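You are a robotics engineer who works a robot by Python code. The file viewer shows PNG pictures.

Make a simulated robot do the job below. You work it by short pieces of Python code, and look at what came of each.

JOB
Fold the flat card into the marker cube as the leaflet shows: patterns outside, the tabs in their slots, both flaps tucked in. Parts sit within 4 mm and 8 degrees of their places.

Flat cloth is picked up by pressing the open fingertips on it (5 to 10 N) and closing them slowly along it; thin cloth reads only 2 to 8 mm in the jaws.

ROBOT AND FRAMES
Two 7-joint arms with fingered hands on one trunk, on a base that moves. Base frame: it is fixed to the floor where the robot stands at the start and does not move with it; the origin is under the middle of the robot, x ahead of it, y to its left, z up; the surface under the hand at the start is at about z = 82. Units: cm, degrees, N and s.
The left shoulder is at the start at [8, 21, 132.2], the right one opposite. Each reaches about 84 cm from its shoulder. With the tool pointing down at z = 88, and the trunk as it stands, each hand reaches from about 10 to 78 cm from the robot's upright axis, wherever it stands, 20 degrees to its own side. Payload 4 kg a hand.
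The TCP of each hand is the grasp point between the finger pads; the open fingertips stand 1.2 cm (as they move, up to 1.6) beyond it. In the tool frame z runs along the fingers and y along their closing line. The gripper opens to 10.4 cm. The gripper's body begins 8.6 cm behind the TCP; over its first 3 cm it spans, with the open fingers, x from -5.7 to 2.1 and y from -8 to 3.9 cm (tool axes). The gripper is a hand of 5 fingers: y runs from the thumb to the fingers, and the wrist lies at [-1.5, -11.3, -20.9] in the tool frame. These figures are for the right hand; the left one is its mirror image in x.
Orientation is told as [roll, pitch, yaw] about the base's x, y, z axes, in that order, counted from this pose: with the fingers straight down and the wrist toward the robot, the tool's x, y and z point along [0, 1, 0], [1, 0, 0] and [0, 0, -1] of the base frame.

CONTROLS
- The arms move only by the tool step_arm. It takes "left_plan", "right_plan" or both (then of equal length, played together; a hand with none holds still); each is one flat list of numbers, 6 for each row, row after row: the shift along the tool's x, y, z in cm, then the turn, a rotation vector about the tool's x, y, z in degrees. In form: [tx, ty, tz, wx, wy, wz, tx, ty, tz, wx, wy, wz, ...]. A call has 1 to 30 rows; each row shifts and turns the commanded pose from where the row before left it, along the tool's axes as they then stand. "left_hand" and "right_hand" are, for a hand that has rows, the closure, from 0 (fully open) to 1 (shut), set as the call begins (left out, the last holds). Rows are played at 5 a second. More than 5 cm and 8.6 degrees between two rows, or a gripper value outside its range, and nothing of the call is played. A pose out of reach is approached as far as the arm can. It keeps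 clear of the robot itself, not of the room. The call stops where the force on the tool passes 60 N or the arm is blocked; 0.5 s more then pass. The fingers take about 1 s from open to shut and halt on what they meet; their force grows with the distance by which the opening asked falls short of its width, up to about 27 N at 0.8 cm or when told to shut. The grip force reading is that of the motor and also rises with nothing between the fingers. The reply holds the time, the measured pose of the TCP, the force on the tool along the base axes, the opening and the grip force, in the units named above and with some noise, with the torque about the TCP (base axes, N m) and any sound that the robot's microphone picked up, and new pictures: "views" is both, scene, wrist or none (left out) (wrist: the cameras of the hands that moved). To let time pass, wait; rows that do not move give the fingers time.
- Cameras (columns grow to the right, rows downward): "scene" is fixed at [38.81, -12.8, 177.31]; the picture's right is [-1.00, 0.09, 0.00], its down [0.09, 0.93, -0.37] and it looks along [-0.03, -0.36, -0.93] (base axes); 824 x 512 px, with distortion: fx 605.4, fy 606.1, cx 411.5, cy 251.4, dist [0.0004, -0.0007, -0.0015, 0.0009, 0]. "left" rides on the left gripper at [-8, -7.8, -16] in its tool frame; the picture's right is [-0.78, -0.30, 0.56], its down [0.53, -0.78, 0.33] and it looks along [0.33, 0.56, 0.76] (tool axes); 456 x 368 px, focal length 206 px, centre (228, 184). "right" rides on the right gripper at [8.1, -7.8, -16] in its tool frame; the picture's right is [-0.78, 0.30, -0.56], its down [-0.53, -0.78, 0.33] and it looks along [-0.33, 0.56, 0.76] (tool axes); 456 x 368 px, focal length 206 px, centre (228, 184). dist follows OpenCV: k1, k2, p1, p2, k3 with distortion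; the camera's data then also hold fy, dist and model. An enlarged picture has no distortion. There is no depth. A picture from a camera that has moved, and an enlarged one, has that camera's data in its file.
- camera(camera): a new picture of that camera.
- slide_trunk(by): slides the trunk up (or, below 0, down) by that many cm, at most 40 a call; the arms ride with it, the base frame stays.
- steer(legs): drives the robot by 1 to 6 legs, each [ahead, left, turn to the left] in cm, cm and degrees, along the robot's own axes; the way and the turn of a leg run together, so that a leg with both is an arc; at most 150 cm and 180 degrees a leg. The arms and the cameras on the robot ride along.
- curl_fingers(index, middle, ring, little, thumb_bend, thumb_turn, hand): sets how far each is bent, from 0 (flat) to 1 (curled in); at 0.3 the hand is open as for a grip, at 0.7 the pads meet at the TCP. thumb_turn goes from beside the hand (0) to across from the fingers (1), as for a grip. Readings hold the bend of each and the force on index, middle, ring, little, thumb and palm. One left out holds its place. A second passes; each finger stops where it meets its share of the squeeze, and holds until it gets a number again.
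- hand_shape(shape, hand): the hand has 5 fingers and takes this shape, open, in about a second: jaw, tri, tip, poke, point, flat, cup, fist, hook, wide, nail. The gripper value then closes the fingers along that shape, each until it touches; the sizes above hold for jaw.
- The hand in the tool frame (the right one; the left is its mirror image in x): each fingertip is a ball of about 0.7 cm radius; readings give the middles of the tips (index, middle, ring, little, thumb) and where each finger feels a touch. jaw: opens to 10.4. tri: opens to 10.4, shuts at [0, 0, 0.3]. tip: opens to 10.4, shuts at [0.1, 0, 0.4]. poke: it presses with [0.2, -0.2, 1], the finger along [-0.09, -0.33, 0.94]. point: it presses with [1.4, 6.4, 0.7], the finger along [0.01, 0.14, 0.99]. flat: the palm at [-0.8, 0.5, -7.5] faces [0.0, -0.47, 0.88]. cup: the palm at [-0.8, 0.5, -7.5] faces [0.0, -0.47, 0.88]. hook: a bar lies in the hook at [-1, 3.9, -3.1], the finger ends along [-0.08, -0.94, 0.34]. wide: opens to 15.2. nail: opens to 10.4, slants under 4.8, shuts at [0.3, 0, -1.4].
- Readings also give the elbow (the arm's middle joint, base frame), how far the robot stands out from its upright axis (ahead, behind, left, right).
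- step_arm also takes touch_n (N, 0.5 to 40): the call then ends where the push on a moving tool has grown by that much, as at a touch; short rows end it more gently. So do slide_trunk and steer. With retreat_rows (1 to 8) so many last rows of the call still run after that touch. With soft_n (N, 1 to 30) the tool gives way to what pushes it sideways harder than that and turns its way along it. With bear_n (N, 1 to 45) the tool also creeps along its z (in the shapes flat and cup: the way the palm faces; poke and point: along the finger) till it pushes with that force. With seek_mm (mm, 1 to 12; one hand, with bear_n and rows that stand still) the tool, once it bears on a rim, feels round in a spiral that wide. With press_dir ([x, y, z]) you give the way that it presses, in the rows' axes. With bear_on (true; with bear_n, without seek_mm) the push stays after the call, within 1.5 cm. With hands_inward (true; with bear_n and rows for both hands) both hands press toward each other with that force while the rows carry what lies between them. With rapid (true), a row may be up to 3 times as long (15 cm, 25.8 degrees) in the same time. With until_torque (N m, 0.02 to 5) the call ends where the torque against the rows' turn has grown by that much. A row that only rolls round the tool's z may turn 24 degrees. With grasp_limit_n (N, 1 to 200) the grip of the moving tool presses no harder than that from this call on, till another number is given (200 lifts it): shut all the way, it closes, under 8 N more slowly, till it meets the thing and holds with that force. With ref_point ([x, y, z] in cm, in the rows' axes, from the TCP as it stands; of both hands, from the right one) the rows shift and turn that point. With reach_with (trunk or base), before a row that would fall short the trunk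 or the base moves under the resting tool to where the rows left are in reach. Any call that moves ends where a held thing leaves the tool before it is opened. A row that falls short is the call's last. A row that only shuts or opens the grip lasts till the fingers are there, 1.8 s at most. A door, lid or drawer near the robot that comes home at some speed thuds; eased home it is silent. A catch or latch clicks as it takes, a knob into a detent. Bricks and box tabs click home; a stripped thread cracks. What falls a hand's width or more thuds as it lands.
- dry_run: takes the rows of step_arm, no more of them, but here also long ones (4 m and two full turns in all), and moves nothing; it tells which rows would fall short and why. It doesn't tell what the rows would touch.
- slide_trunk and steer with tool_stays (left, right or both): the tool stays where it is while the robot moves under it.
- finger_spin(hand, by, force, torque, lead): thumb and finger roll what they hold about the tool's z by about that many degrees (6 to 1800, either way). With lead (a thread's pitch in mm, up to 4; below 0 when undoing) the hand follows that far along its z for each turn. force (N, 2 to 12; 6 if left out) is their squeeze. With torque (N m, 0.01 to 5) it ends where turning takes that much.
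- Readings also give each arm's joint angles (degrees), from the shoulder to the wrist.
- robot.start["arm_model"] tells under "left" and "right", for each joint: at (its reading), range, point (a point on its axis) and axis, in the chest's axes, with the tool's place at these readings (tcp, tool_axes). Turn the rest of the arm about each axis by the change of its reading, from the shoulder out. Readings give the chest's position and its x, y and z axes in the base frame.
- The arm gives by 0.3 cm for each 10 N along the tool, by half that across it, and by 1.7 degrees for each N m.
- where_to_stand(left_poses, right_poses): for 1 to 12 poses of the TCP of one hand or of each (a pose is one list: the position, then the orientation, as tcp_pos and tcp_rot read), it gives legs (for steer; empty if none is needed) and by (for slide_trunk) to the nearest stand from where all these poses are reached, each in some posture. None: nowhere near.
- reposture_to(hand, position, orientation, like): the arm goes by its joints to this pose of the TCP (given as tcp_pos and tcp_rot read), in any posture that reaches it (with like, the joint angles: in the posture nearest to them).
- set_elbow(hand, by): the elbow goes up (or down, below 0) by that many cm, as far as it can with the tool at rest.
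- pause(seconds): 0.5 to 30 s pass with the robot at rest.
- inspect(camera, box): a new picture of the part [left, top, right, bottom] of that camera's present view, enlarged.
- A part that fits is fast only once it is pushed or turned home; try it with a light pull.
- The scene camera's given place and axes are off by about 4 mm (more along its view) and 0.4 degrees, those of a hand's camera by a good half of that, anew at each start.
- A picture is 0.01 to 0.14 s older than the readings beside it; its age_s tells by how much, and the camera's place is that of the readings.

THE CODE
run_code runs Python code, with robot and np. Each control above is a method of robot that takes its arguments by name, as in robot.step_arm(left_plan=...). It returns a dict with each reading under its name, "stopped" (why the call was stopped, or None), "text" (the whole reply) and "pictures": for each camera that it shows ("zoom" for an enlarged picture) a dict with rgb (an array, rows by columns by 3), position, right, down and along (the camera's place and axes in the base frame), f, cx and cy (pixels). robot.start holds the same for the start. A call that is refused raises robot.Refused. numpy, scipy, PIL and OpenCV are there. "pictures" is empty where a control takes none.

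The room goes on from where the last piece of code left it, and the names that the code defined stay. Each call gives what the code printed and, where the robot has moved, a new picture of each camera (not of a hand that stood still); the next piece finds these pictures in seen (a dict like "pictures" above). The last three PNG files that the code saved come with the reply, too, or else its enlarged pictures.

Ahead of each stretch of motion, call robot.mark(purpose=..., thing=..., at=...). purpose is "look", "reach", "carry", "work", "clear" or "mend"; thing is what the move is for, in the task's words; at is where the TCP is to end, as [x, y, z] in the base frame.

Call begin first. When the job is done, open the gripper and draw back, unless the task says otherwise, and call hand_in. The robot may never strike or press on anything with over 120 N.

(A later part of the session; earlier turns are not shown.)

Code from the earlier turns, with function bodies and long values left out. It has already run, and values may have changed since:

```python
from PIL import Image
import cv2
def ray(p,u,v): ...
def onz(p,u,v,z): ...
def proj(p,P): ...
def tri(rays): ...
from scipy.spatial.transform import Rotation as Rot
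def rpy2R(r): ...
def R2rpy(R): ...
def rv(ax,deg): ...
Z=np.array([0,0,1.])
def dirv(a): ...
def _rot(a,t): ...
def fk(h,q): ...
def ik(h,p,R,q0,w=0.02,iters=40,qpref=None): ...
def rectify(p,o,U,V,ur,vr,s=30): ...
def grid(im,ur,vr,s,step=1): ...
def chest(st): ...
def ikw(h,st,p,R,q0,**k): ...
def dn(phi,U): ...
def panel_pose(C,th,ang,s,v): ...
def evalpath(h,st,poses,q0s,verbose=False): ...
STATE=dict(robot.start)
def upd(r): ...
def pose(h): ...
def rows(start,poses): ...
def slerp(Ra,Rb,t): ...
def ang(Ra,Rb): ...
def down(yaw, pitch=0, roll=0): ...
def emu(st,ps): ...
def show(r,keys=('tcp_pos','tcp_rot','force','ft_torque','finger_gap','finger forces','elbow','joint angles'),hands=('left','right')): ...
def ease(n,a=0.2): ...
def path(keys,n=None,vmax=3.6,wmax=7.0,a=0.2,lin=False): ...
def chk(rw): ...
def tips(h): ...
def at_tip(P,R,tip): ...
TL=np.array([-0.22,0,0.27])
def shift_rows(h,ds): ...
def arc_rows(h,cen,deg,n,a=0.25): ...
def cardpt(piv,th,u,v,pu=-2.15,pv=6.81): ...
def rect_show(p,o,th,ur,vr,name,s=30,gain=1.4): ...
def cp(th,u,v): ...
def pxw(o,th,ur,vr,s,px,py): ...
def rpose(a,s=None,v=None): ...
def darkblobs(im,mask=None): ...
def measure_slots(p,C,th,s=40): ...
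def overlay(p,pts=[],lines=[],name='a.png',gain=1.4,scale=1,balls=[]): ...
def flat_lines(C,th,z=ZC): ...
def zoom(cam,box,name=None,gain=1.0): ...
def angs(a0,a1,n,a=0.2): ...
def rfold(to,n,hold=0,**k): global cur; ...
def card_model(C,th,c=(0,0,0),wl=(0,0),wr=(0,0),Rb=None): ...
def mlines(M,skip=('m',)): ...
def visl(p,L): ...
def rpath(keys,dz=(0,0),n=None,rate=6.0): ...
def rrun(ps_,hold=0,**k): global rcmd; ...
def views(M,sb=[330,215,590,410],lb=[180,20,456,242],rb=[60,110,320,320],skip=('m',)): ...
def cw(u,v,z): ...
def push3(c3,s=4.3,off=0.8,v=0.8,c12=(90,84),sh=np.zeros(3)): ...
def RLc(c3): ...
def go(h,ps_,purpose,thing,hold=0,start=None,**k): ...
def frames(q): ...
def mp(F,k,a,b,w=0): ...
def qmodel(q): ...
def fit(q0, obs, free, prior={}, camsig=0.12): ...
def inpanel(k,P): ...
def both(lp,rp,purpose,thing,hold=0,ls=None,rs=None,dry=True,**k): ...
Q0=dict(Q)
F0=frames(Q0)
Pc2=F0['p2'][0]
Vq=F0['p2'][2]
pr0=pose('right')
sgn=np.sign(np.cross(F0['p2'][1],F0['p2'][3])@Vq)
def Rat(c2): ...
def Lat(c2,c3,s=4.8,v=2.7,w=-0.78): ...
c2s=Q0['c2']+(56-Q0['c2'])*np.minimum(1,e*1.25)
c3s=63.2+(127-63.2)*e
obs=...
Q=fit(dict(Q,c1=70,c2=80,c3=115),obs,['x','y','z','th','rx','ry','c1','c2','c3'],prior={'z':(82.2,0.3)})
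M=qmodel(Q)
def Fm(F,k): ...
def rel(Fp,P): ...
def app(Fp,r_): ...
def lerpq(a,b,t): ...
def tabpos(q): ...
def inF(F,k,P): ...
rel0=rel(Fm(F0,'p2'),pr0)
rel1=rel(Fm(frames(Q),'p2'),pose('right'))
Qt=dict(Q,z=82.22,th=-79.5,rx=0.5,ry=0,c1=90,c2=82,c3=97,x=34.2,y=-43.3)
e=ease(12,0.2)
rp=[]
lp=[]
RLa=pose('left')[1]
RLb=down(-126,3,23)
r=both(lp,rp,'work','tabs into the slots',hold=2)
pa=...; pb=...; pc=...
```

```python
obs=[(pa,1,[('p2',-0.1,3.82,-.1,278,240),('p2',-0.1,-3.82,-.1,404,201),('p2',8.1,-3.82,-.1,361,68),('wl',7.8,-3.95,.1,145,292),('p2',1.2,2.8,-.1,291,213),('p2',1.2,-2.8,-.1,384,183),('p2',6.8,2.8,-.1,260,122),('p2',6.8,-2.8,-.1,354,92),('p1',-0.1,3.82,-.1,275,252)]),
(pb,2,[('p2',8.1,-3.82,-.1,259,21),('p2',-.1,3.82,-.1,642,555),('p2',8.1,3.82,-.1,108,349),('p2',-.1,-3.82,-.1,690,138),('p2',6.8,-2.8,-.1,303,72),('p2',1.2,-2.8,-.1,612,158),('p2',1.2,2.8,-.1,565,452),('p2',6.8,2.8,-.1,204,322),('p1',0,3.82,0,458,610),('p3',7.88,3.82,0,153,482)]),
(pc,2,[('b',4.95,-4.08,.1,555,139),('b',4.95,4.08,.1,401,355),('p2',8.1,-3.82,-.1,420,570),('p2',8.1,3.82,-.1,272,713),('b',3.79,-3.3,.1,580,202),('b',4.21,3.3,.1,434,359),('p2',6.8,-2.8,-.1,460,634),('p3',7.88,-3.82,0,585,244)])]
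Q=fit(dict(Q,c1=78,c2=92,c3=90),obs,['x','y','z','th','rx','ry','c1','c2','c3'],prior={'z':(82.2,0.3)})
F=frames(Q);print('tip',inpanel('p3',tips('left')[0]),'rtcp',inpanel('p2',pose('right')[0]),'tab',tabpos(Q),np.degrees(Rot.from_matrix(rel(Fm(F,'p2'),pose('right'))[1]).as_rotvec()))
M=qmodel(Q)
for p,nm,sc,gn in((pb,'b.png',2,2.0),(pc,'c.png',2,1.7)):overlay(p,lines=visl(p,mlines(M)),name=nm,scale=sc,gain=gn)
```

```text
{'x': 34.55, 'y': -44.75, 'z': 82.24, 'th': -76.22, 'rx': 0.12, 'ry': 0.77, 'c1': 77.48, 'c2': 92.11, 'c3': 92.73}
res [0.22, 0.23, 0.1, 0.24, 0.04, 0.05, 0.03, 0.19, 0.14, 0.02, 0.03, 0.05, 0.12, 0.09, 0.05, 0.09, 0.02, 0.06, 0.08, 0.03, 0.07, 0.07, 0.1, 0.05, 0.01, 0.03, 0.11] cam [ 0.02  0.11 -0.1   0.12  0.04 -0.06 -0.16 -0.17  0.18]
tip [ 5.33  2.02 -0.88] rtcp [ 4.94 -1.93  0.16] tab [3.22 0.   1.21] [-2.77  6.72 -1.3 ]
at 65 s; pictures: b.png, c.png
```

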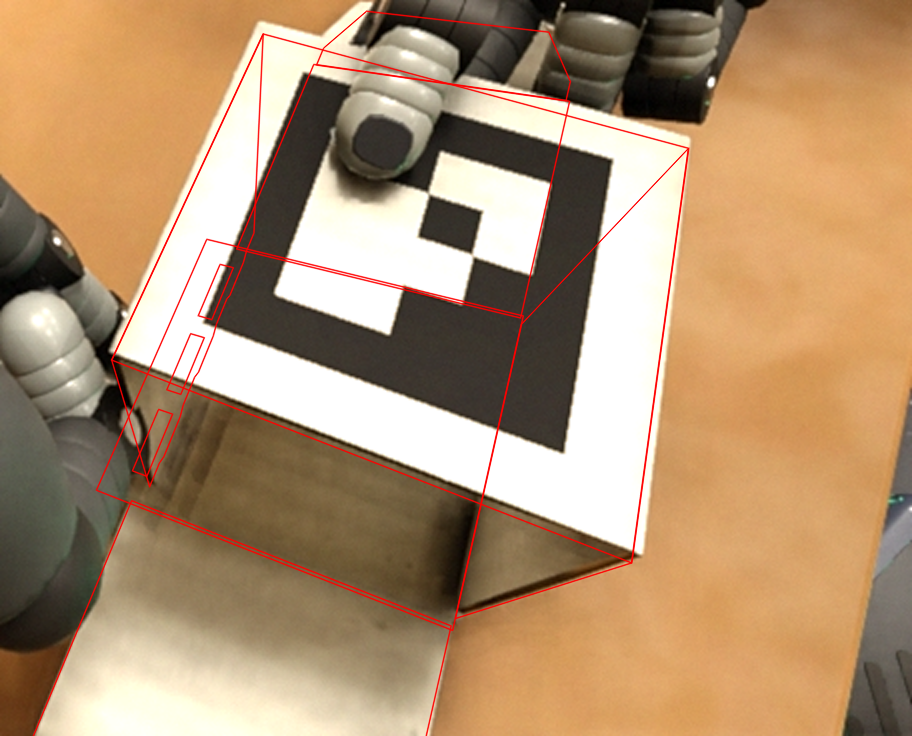

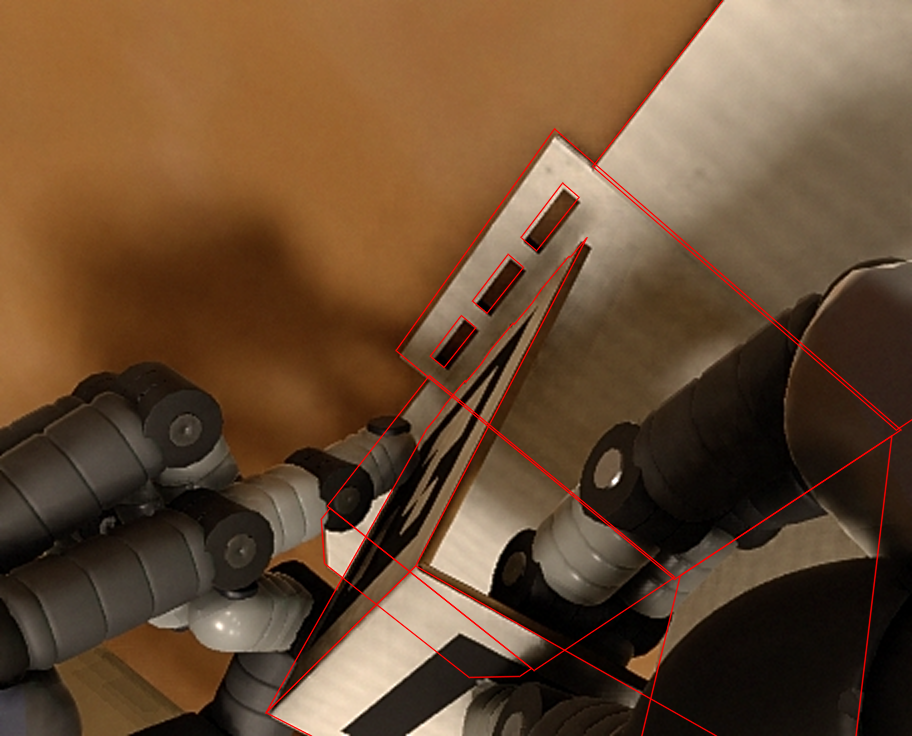

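```python
def target(Q,c1,phi2,tabx):
    # keep the C2 axis where it is (in plan), base flat
    F=frames(Q);P=F['p2'][0];q=dict(Q,z=82.2,rx=0,ry=0,c1=c1,c2=phi2-c1)
    P2=frames(q)['p2'][0];q['x']+=P[0]-P2[0];q['y']+=P[1]-P2[1]
    cs=np.linspace(60,110,501);q['c3']=cs[np.argmin([abs(tabpos(dict(q,c3=c))[0]-tabx) for c in cs])];return q
Qt=target(Q,81,176.5,4.25);print(Qt,tabpos(Qt))
F=frames(Q);relr=rel(Fm(F,'p2'),pose('right'));tl=inF(F,'p3',tips('left')[0]);RLa=pose('left')[1];RLb=down(-125,3,21)
rp=[];lp=[]
for t in ease(6,0.2):
    Fq=frames(lerpq(Q,Qt,t));rp.append(app(Fm(Fq,'p2'),relr));lp.append(at_tip(mp(Fq,'p3',tl[0],tl[1]+0.2*t,tl[2]),slerp(RLa,RLb,t),STATE['left_fingertips'][0]))
r=both(lp,rp,'work','tabs into the slots',hold=2)
if r: pa,pb,pc=views(None,lb=[200,130,420,308],rb=[160,100,280,240])
```

```text
{'x': np.float64(34.44112903483195), 'y': np.float64(-44.38515539173078), 'z': 82.2, 'th': np.float64(-76.22417792128103), 'rx': 0, 'ry': 0, 'c1': 81, 'c2': 95.5, 'c3': np.float64(82.7), 'wl': 0, 'fl': 0, 'wr': 0, 'fr': 0} [ 4.26 -0.    0.41]
(8, np.float64(0.18), np.float64(0.49)) (8, np.float64(0.11), np.float64(1.2))
t 66.8 stopped None {"left joints allow a turn about the tool's z of": [20.0, -130.0], "right joints allow a turn about the tool's z of": [100.0, -70.0], 'robot x, y, heading': [13.74, 3.46, -60.9], 'chest position': [14.04, 3.6, 121.25]}
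  left {'tcp_pos': [37.97, -48.07, 85.56], 'tcp_rot': [-21.1, -2.7, -123.7], 'force': [1.1, -0.8, 0.1], 'ft_torque': [0.03, 0.01, 0.02], 'finger_gap': 0.0, 'finger forces': [0.4, 0.0, 0.0, 0.0, 0.1, 0.0], 'elbow': [41.84, -14.55, 101.39], 'joint angles': [-13.5, 52.0, 5.8, 40.2, 38.9, -82.6, -48.6]}
  right {'tcp_pos': [32.4, -44.56, 90.07], 'tcp_rot': [65.2, 84.7, -107.9], 'force': [-0.4, 1.3, 0.1], 'ft_torque': [0.02, 0.01, 0.02], 'finger_gap': 0.03, 'finger forces': [12.9, 6.8, 0.1, 0.0, 20.4, 0.0], 'elbow': [2.07, -17.87, 91.94], 'joint angles': [2.1, 13.8, 6.7, 93.0, 46.4, -87.9, 107.2]}
  L err [-0.18  0.18 -0.22] R err [-0.09 -0.02 -0.17] [[-0.71, -0.63, 0.48], None, None, None, None] [-0.26, -0.47, -0.13] [0.14, 0.65, 1.05]
at 67 s; pictures: scene, right, left, a.png, b.png, c.png
```

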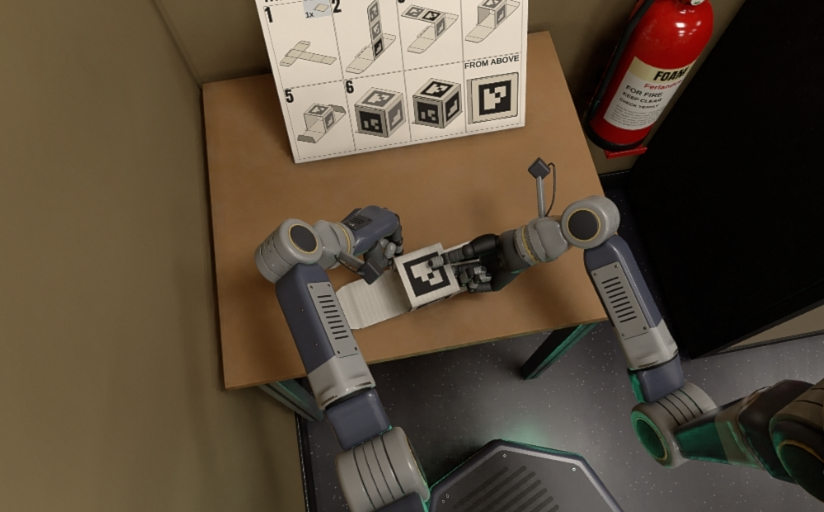

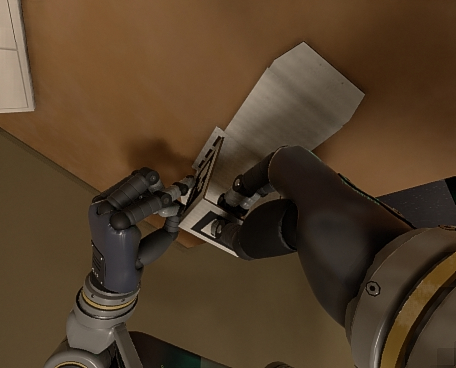

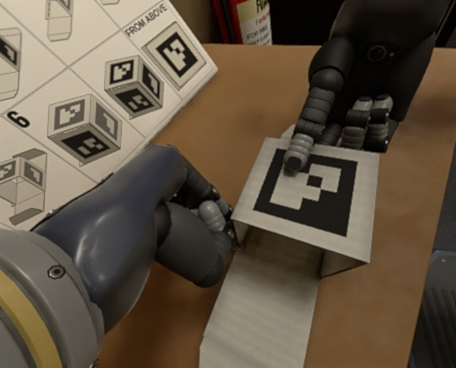

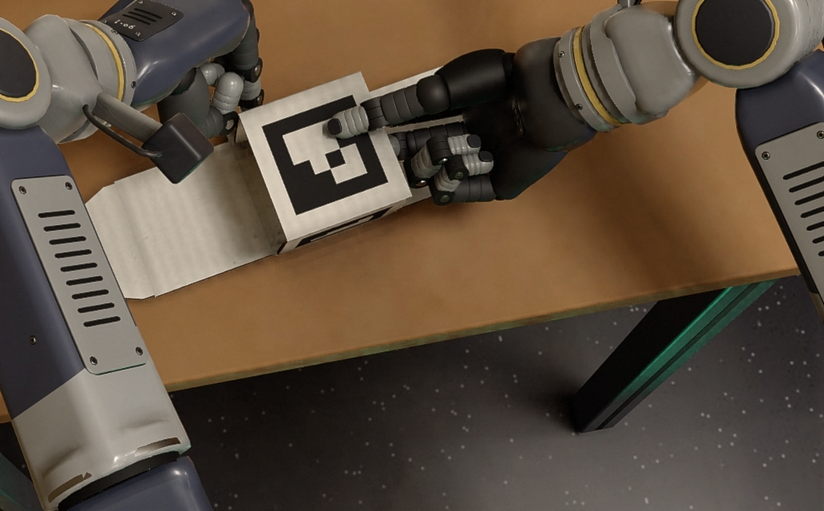

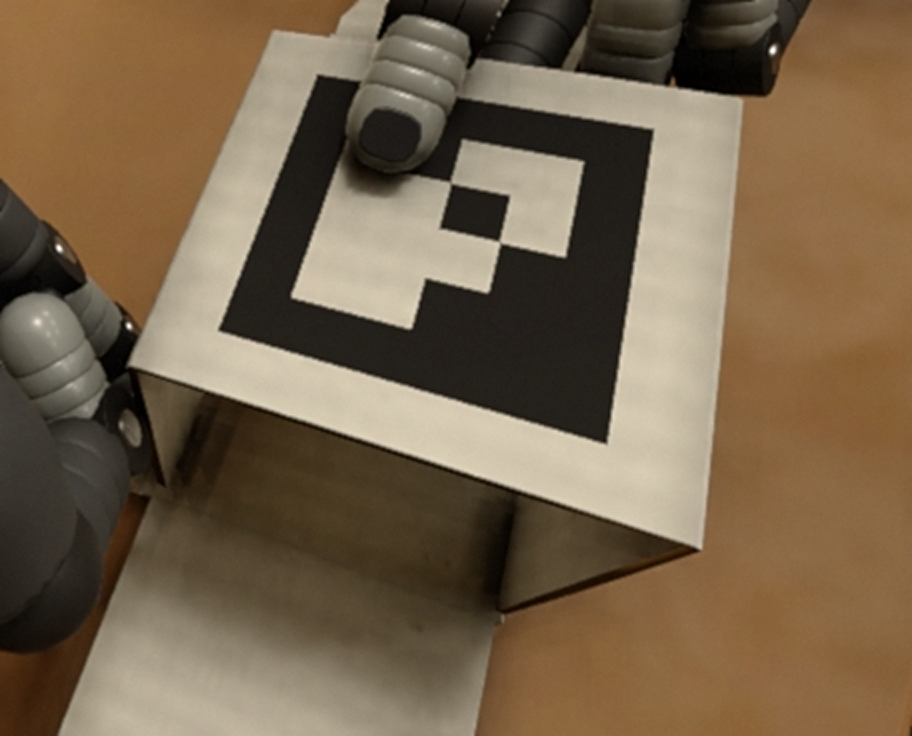

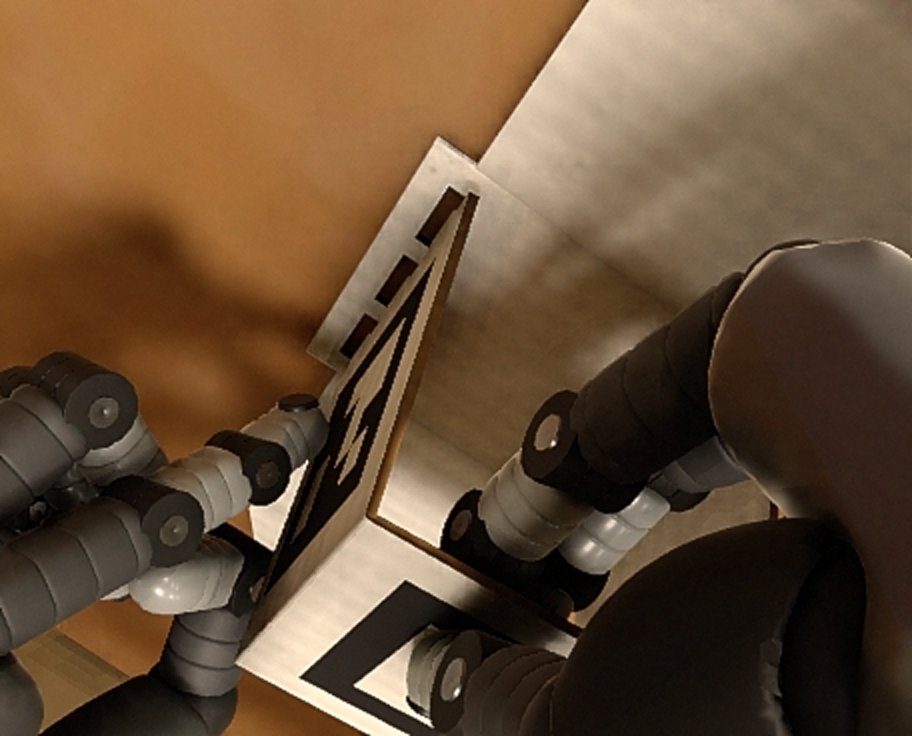

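```python
obs=[(pa,1,[('p2',-0.1,-3.82,-.1,411,195),('p2',8.1,-3.82,-.1,361,72),('p2',8.1,3.82,-.1,239,112),('wl',7.8,-3.95,.1,154,297),('p2',1.2,2.8,-.1,296,215),('p2',1.2,-2.8,-.1,388,182),('p2',6.8,2.8,-.1,262,126),('p2',6.8,-2.8,-.1,353,95),('p1',-0.1,3.82,-.1,278,255)]),
(pb,2,[('p2',8.1,-3.82,-.1,272,30),('p2',-.1,3.82,-.1,703,549),('p2',8.1,3.82,-.1,129,367),('p2',-.1,-3.82,-.1,742,99),('p2',6.8,-2.8,-.1,317,74),('p2',1.2,-2.8,-.1,654,129),('p2',1.2,2.8,-.1,607,443),('p2',6.8,2.8,-.1,219,329),('p1',0,3.82,0,501,612),('p3',7.88,3.82,0,164,484)]),
(pc,2,[('b',4.95,-4.08,.1,437,138),('b',4.95,4.08,.1,307,350),('p2',8.1,-3.82,-.1,366,516),('p2',8.1,3.82,-.1,236,663),('b',4.21,-3.3,.1,449,186),('b',4.21,3.3,.1,339,349),('b',4.21,-1.5,.1,415,237),('p2',6.8,-2.8,-.1,406,580),('p2',6.8,2.8,-.1,300,677),('p3',7.88,-3.82,-.1,469,194),('p3',7.88,-3.82,.1,479,197),('p3',6.8,-2.8,-.1,436,259)])]
Q=fit(Qt,obs,['x','y','z','th','rx','ry','c1','c2','c3'],prior={'z':(82.2,0.3)})
F=frames(Q);print('tip',inpanel('p3',tips('left')[0]),'rtcp',inpanel('p2',pose('right')[0]),'tab',tabpos(Q),np.degrees(Rot.from_matrix(rel(Fm(F,'p2'),pose('right'))[1]).as_rotvec()))
M=qmodel(Q)
p=zoom('right',[205,125,240,175]);overlay(p,lines=visl(p,mlines(M)),name='a.png',scale=2,gain=2)
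Image.fromarray(cv2.resize(np.clip(p['rgb']*2.0,0,255).astype(np.uint8),None,fx=2,fy=2,interpolation=cv2.INTER_CUBIC)).save('b.png')
```

```text
{'x': 34.43, 'y': -44.62, 'z': 82.21, 'th': -74.6, 'rx': 0.7, 'ry': 0.95, 'c1': 78.04, 'c2': 98.92, 'c3': 83.1}
res [0.09, 0.11, 0.06, 0.05, 0.08, 0.05, 0.07, 0.08, 0.02, 0.01, 0.03, 0.11, 0.08, 0.1, 0.05, 0.06, 0.04, 0.04, 0.05, 0.01, 0.04, 0.08, 0.09, 0.04, 0.04, 0.01, 0.03, 0.01, 0.06, 0.01, 0.03] cam [ 0.05  0.13 -0.08  0.04  0.01 -0.09 -0.1  -0.14  0.22]
tip [ 5.14  2.4  -0.64] rtcp [ 4.92 -1.85  0.21] tab [ 3.73 -0.    0.25] [-3.42  8.4  -2.61]
at 67 s; pictures: a.png, b.png
```

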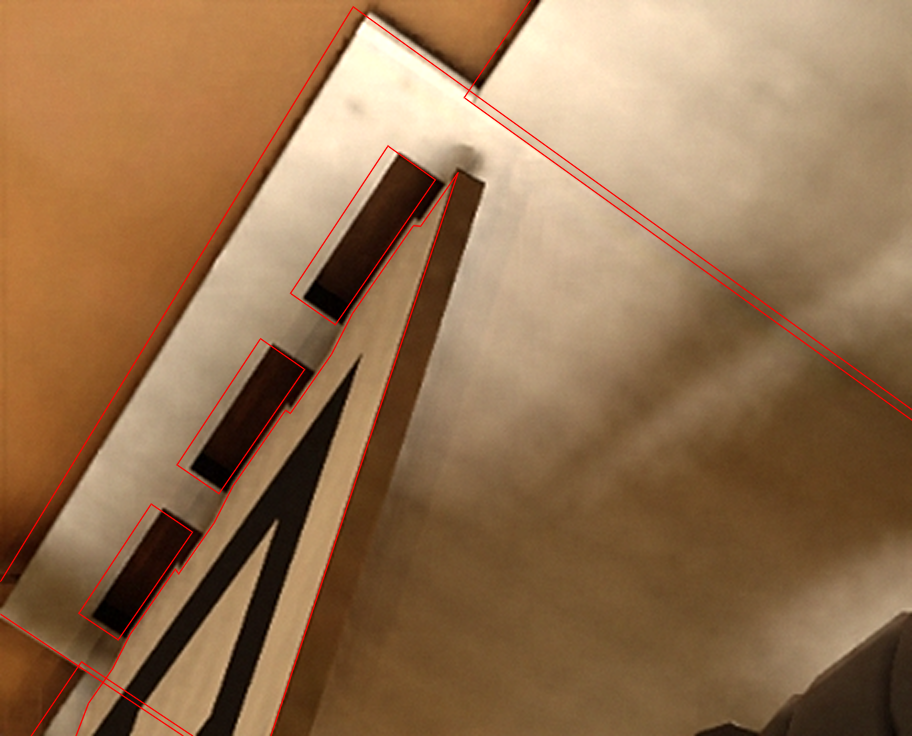

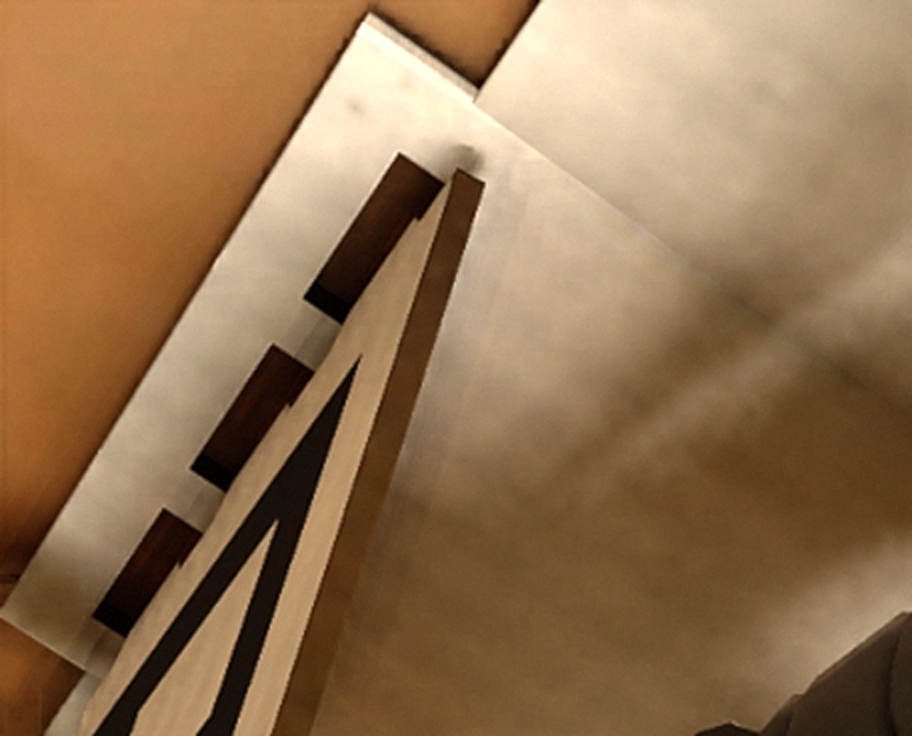

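```python
Uq=dirv(Q['th']);Vq=dirv(Q['th']+90)
robot.mark(purpose='work',thing='tabs into the slots',at=[float(x) for x in pose('left')[0]+0.24*Uq])
r=robot.step_arm(left_plan=shift_rows('left',[0.12*Uq,0.12*Uq,0*Uq]));show(r);print(r.get('left_touch'))
def look_tabs(box=[200,120,245,175]):
    p=zoom('right',box);Image.fromarray(cv2.resize(np.clip(p['rgb']*2.0,0,255).astype(np.uint8),None,fx=2,fy=2,interpolation=cv2.INTER_CUBIC)).save('b.png');return p
p=look_tabs()
```

```text
t 67.8 stopped None {"left joints allow a turn about the tool's z of": [20.0, -130.0], 'robot x, y, heading': [13.74, 3.46, -60.9], 'chest position': [14.04, 3.59, 121.25]}
  left {'tcp_pos': [38.02, -48.49, 85.63], 'tcp_rot': [-21.1, -2.7, -123.8], 'force': [0.4, -0.4, 0.4], 'ft_torque': [0.04, -0.02, 0.0], 'finger_gap': 0.0, 'finger forces': [0.3, 0.0, 0.0, 0.0, 0.1, 0.1], 'elbow': [42.13, -14.81, 101.32], 'joint angles': [-13.5, 52.7, 5.8, 38.8, 38.9, -82.1, -49.1]}
  right {'tcp_pos': [32.4, -44.55, 90.05], 'tcp_rot': [65.1, 84.6, -108.0], 'force': [0.1, -0.4, 0.5], 'ft_torque': [0.02, 0.04, 0.04], 'finger_gap': 0.03, 'finger forces': [11.9, 6.9, 0.0, 0.0, 19.0, 0.1], 'elbow': [2.02, -17.59, 91.74], 'joint angles': [2.1, 13.8, 6.7, 93.1, 46.3, -87.9, 107.1]}
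None
at 68 s; pictures: scene, b.png
```

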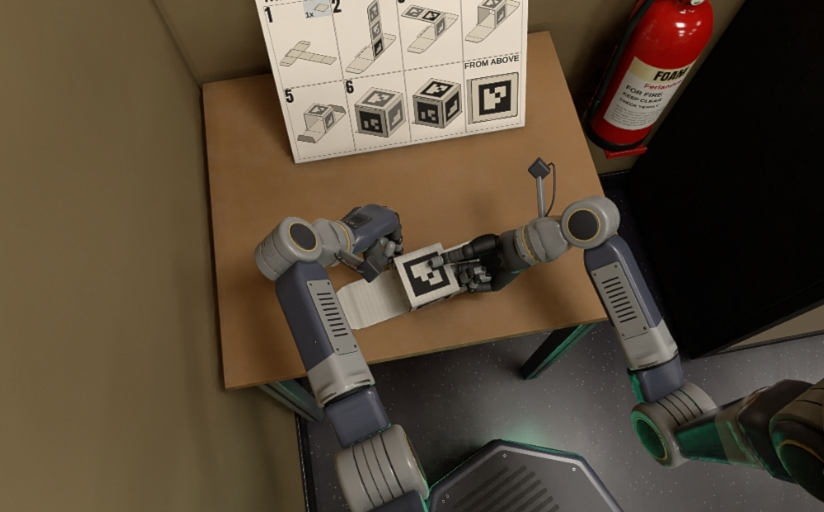

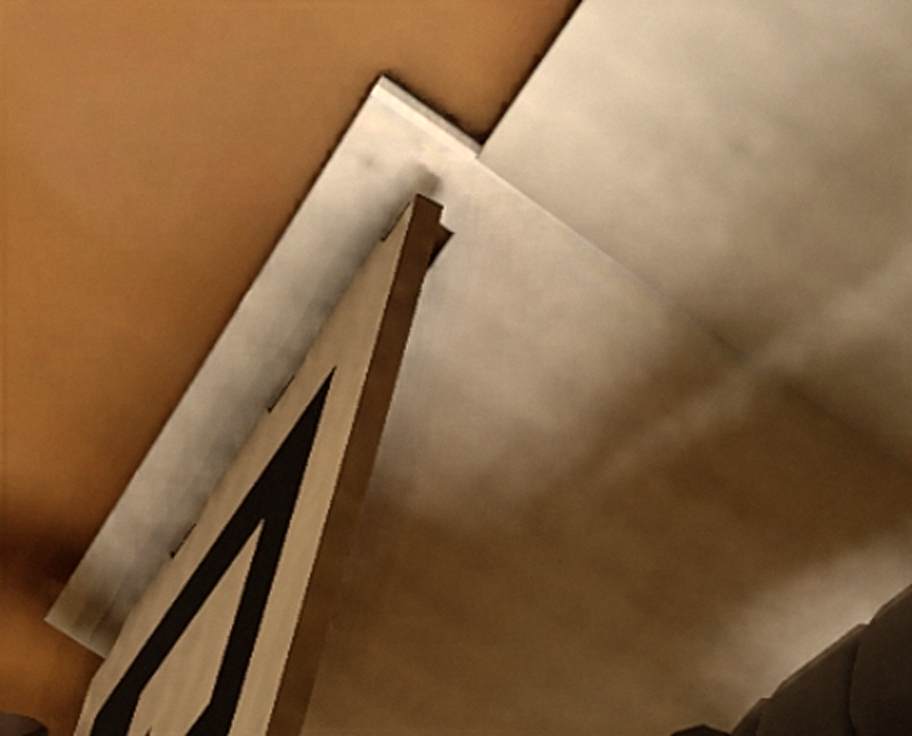

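```python
p0=pose('right');Vq_=frames(Q)['p2'][2]
rp=[(p0[0]-Z*0.4*t-0.04*t*Uq,rv(Vq_,sgn*2.5*t)@p0[1]) for t in(0.25,0.5,0.75,1)]
r=go('right',rp,'work','tabs into the slots',hold=2)
print([l for l in r['text'].split('\n') if not l.startswith(('left','right'))])
p=look_tabs()
```

```text
t 69.2 stopped None {"right joints allow a turn about the tool's z of": [100.0, -80.0], 'robot x, y, heading': [13.74, 3.46, -60.9], 'chest position': [14.02, 3.65, 121.25]}
  left {'tcp_pos': [38.05, -48.46, 85.68], 'tcp_rot': [-21.1, -2.7, -123.7], 'force': [0.2, 0.1, -0.9], 'ft_torque': [0.01, 0.03, 0.0], 'finger_gap': 0.0, 'finger forces': [0.2, 0.0, 0.0, 0.0, 0.0, 0.0], 'elbow': [42.13, -14.81, 101.32], 'joint angles': [-13.4, 52.8, 5.8, 38.7, 38.9, -82.1, -49.1]}
  right {'tcp_pos': [32.37, -44.55, 89.93], 'tcp_rot': [44.2, 86.4, -128.7], 'force': [-0.7, -0.2, 4.0], 'ft_torque': [-0.03, -0.03, -0.02], 'finger_gap': 0.03, 'finger forces': [10.8, 6.2, 0.0, 0.0, 21.2, 0.0], 'elbow': [2.21, -18.38, 91.51], 'joint angles': [2.2, 14.8, 6.7, 91.9, 46.5, -89.5, 108.7]}
  aim [ 32.39 -44.51  89.65] rot err 0.15 tip [ 32.9  -45.32  89.57] [0.81, 0.38, 0.45] [-0.08, 0.89, 4.37] [[0.71, -0.13, 0.32], [-0.73, -0.06, 0.27], None, None, [0.2, -0.27, 0.28]]
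['t: 69.2', 'trunk travel left (down, up): [-58.8, 25.2]', 'robot x, y, heading: [13.74, 3.46, -60.9]', 'stands out: [66.3, 27.0, 28.7, 31.1]', 'chest position: [14.02, 3.65, 121.25]', 'chest axes: [[0.4867, -0.8736, -0.0023], [0.8736, 0.4867, 0.0003], [0.0008, -0.0021, 1.0]]']
at 69 s; pictures: scene, right, b.png
```

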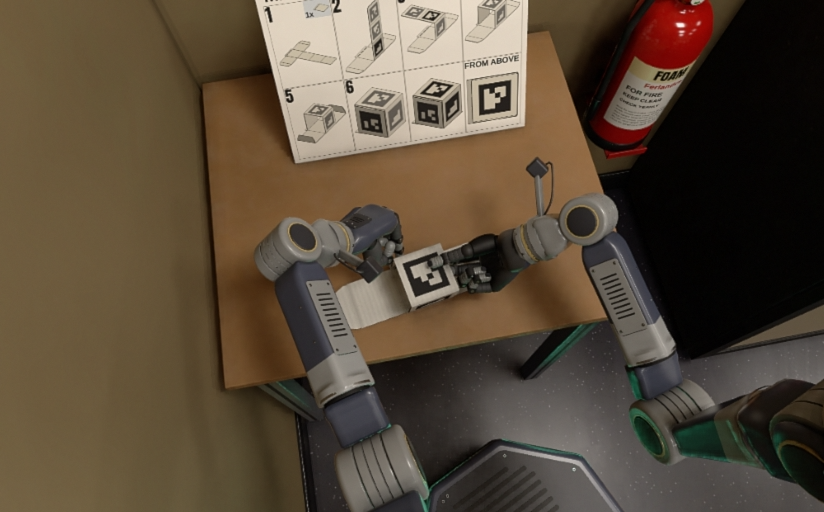

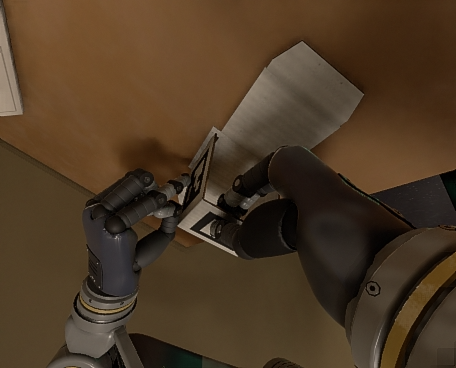

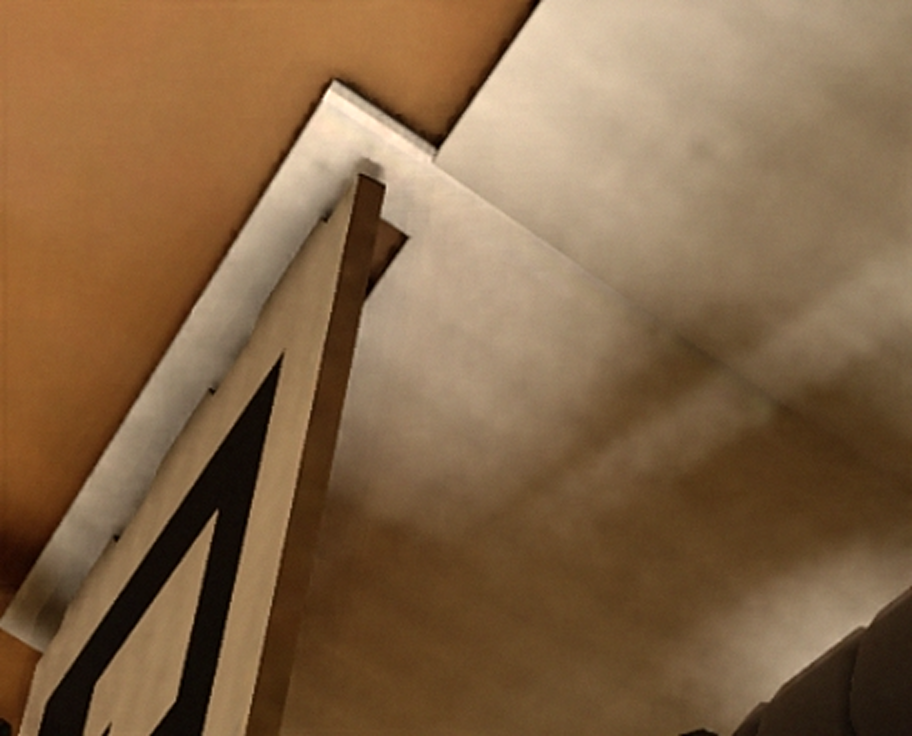

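```python
p=zoom('right',[205,126,229,150]);Image.fromarray(cv2.resize(np.clip(p['rgb']*2.0,0,255).astype(np.uint8),None,fx=2,fy=2,interpolation=cv2.INTER_CUBIC)).save('a.png')
p=zoom('left',[220,215,280,263]);Image.fromarray(cv2.resize(np.clip(p['rgb']*3.0,0,255).astype(np.uint8),None,fx=2,fy=2,interpolation=cv2.INTER_CUBIC)).save('b.png')
```

```text
at 69 s; pictures: a.png, b.png
```

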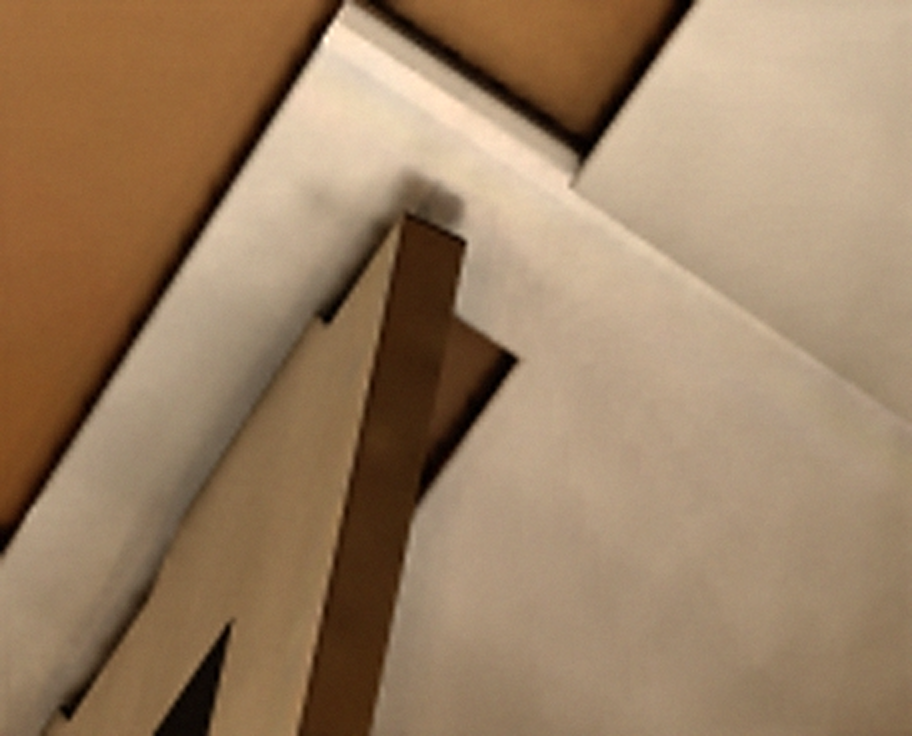

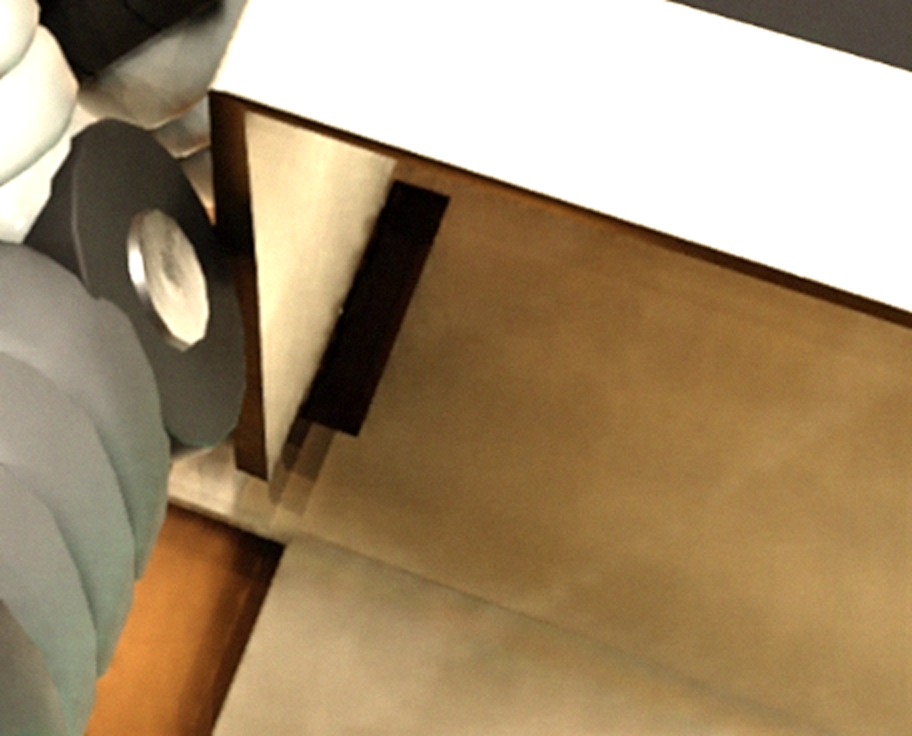

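```python
p0=pose('left')
print('thumb pt',inF(frames(Q),'p3',p0[0]+p0[1]@np.array([-0.88,-2.31,-2.28])),'tip',inF(frames(Q),'p3',tips('left')[0]))
e=np.r_[0,ease(10,0.2)]
def rr_(t):
    c=78+12*t;return 8*(np.cos(np.radians(78))-np.cos(np.radians(c)))*Uq+(8*(np.sin(np.radians(c))-np.sin(np.radians(78)))-0.12*t)*Z
def ll_(t): return (0.42*1.66*t-0.24*min(1,t*2.0))*Uq+0.6*min(1,t*2)*Vq
dr=np.diff([rr_(t) for t in e],axis=0);dl=np.diff([ll_(t) for t in e],axis=0)
robot.mark(purpose='work',thing='tabs into the slots',at=[float(x) for x in pose('right')[0]+rr_(1)])
r=robot.step_arm(left_plan=shift_rows('left',dl[:5])+[0]*6,right_plan=shift_rows('right',dr[:5])+[0]*6);show(r);print(r.get('left_touch'))
p=look_tabs()
p=zoom('left',[210,205,290,270]);Image.fromarray(cv2.resize(np.clip(p['rgb']*3.0,0,255).astype(np.uint8),None,fx=2,fy=2,interpolation=cv2.INTER_CUBIC)).save('c.png')
```

```text
thumb pt [ 2.52  4.37 -0.22] tip [ 5.23  2.18 -1.15]
t 70.7 stopped None {"left joints allow a turn about the tool's z of": [20.0, -130.0], "right joints allow a turn about the tool's z of": [100.0, -80.0], 'robot x, y, heading': [13.74, 3.46, -60.9], 'chest position': [13.98, 3.65, 121.25]}
  left {'tcp_pos': [38.66, -48.29, 85.63], 'tcp_rot': [-21.1, -2.7, -123.7], 'force': [0.1, -1.5, 1.0], 'ft_torque': [0.02, -0.01, 0.01], 'finger_gap': 0.0, 'finger forces': [1.4, 0.0, 0.0, 0.1, 0.0, 0.0], 'elbow': [42.25, -14.58, 101.56], 'joint angles': [-12.7, 53.1, 5.8, 38.2, 39.0, -82.4, -49.7]}
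  right {'tcp_pos': [32.54, -45.33, 89.89], 'tcp_rot': [46.4, 86.5, -126.5], 'force': [-1.6, 0.8, 6.8], 'ft_torque': [-0.05, -0.01, 0.05], 'finger_gap': 0.03, 'finger forces': [10.3, 5.9, 0.0, 0.1, 22.3, 0.0], 'elbow': [2.44, -19.11, 91.84], 'joint angles': [2.4, 16.3, 6.8, 90.1, 46.4, -89.3, 108.3]}
[[-0.64, -0.19, 0.61], None, None, None, None]
at 71 s; pictures: scene, right, left, b.png, c.png
```

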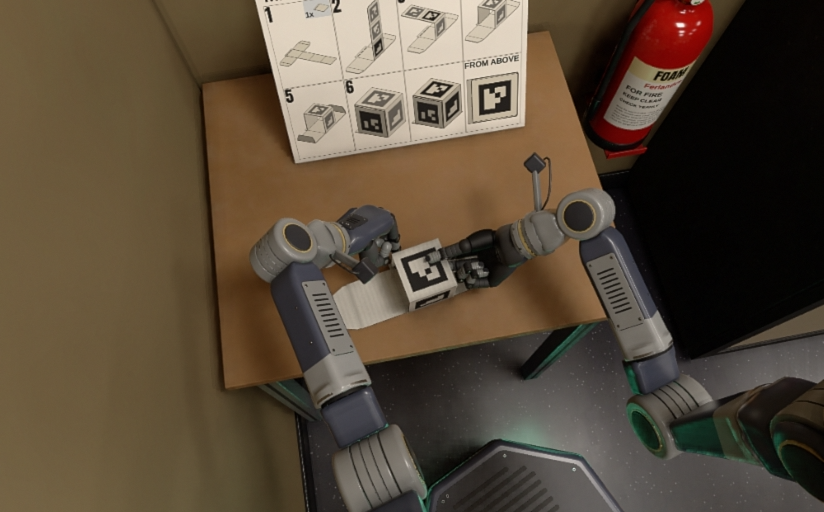

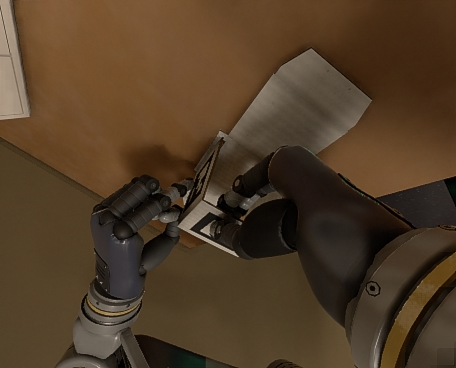

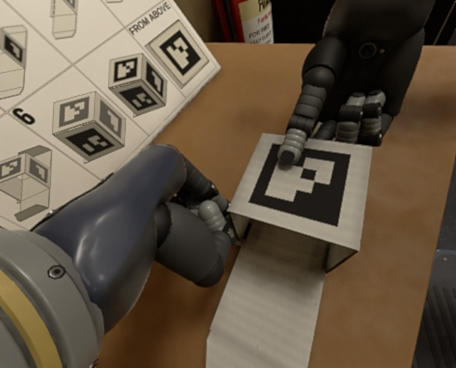

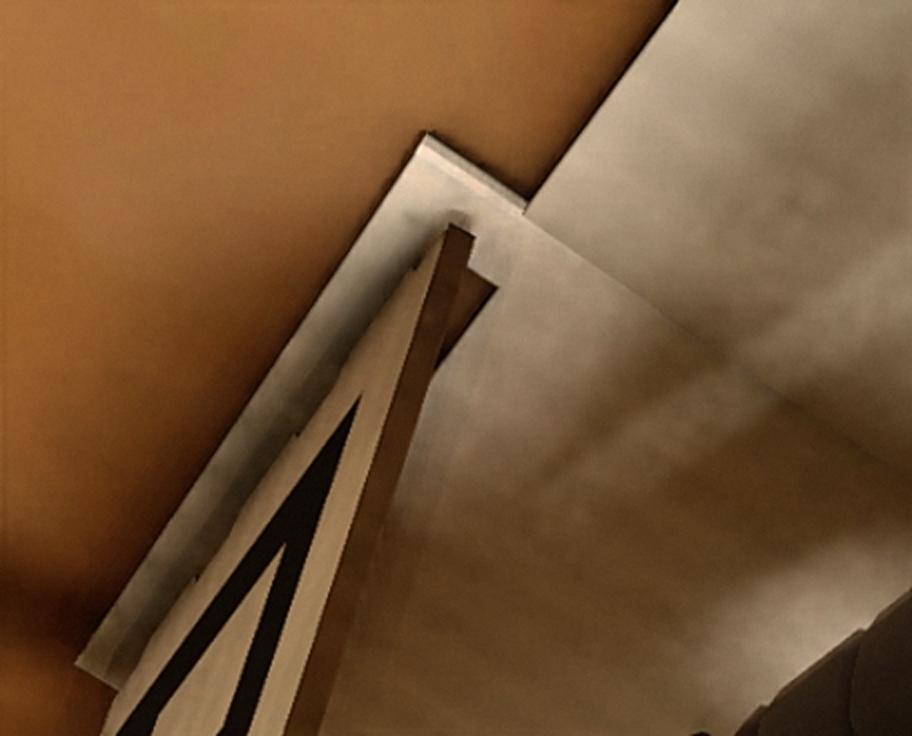

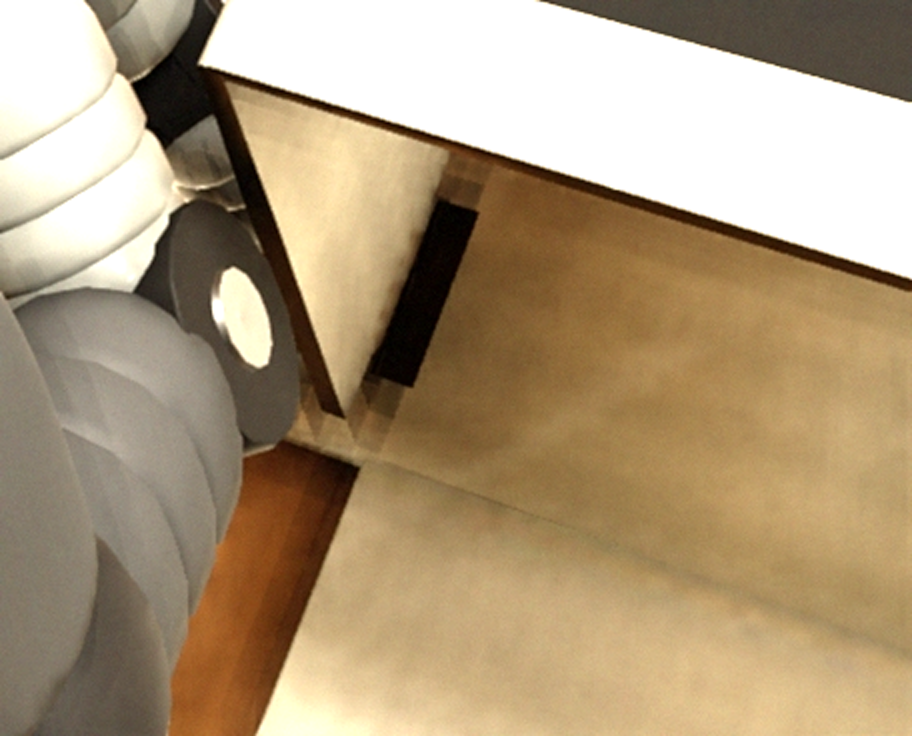

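```python
dr=[0.1*Uq+0.08*Z,0.2*Uq+0.05*Z,0.2*Uq,0.2*Uq,0.1*Uq,0*Z]
robot.mark(purpose='work',thing='tabs into the slots',at=[float(x) for x in pose('right')[0]+np.sum(dr,0)])
r=robot.step_arm(right_plan=shift_rows('right',dr));show(r);print(r.get('left_touch'))
def look2():
    p=look_tabs()
    p2=zoom('left',[210,205,290,270]);Image.fromarray(cv2.resize(np.clip(p2['rgb']*3.0,0,255).astype(np.uint8),None,fx=2,fy=2,interpolation=cv2.INTER_CUBIC)).save('c.png')
look2()
```

```text
t 71.9 stopped None {"right joints allow a turn about the tool's z of": [100.0, -220.0], 'robot x, y, heading': [13.75, 3.46, -60.9], 'chest position': [14.04, 3.61, 121.25]}
  left {'tcp_pos': [38.69, -48.33, 85.67], 'tcp_rot': [-21.1, -2.7, -123.7], 'force': [0.9, -2.3, 0.1], 'ft_torque': [-0.01, -0.04, 0.04], 'finger_gap': 0.0, 'finger forces': [2.6, 0.0, 0.0, 0.0, 0.0, 0.0], 'elbow': [42.5, -14.56, 101.39], 'joint angles': [-12.7, 53.1, 5.8, 38.2, 38.9, -82.4, -49.7]}
  right {'tcp_pos': [32.95, -46.11, 89.93], 'tcp_rot': [44.6, 86.6, -128.2], 'force': [0.0, 1.4, 3.8], 'ft_torque': [-0.02, -0.01, 0.03], 'finger_gap': 0.03, 'finger forces': [10.3, 6.6, 0.0, 0.0, 21.3, 0.0], 'elbow': [2.97, -19.69, 92.05], 'joint angles': [2.6, 17.7, 6.8, 88.5, 46.3, -89.6, 108.0]}
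[[-0.59, -0.24, 0.42], None, None, None, None]
at 72 s; pictures: scene, right, b.png, c.png
```

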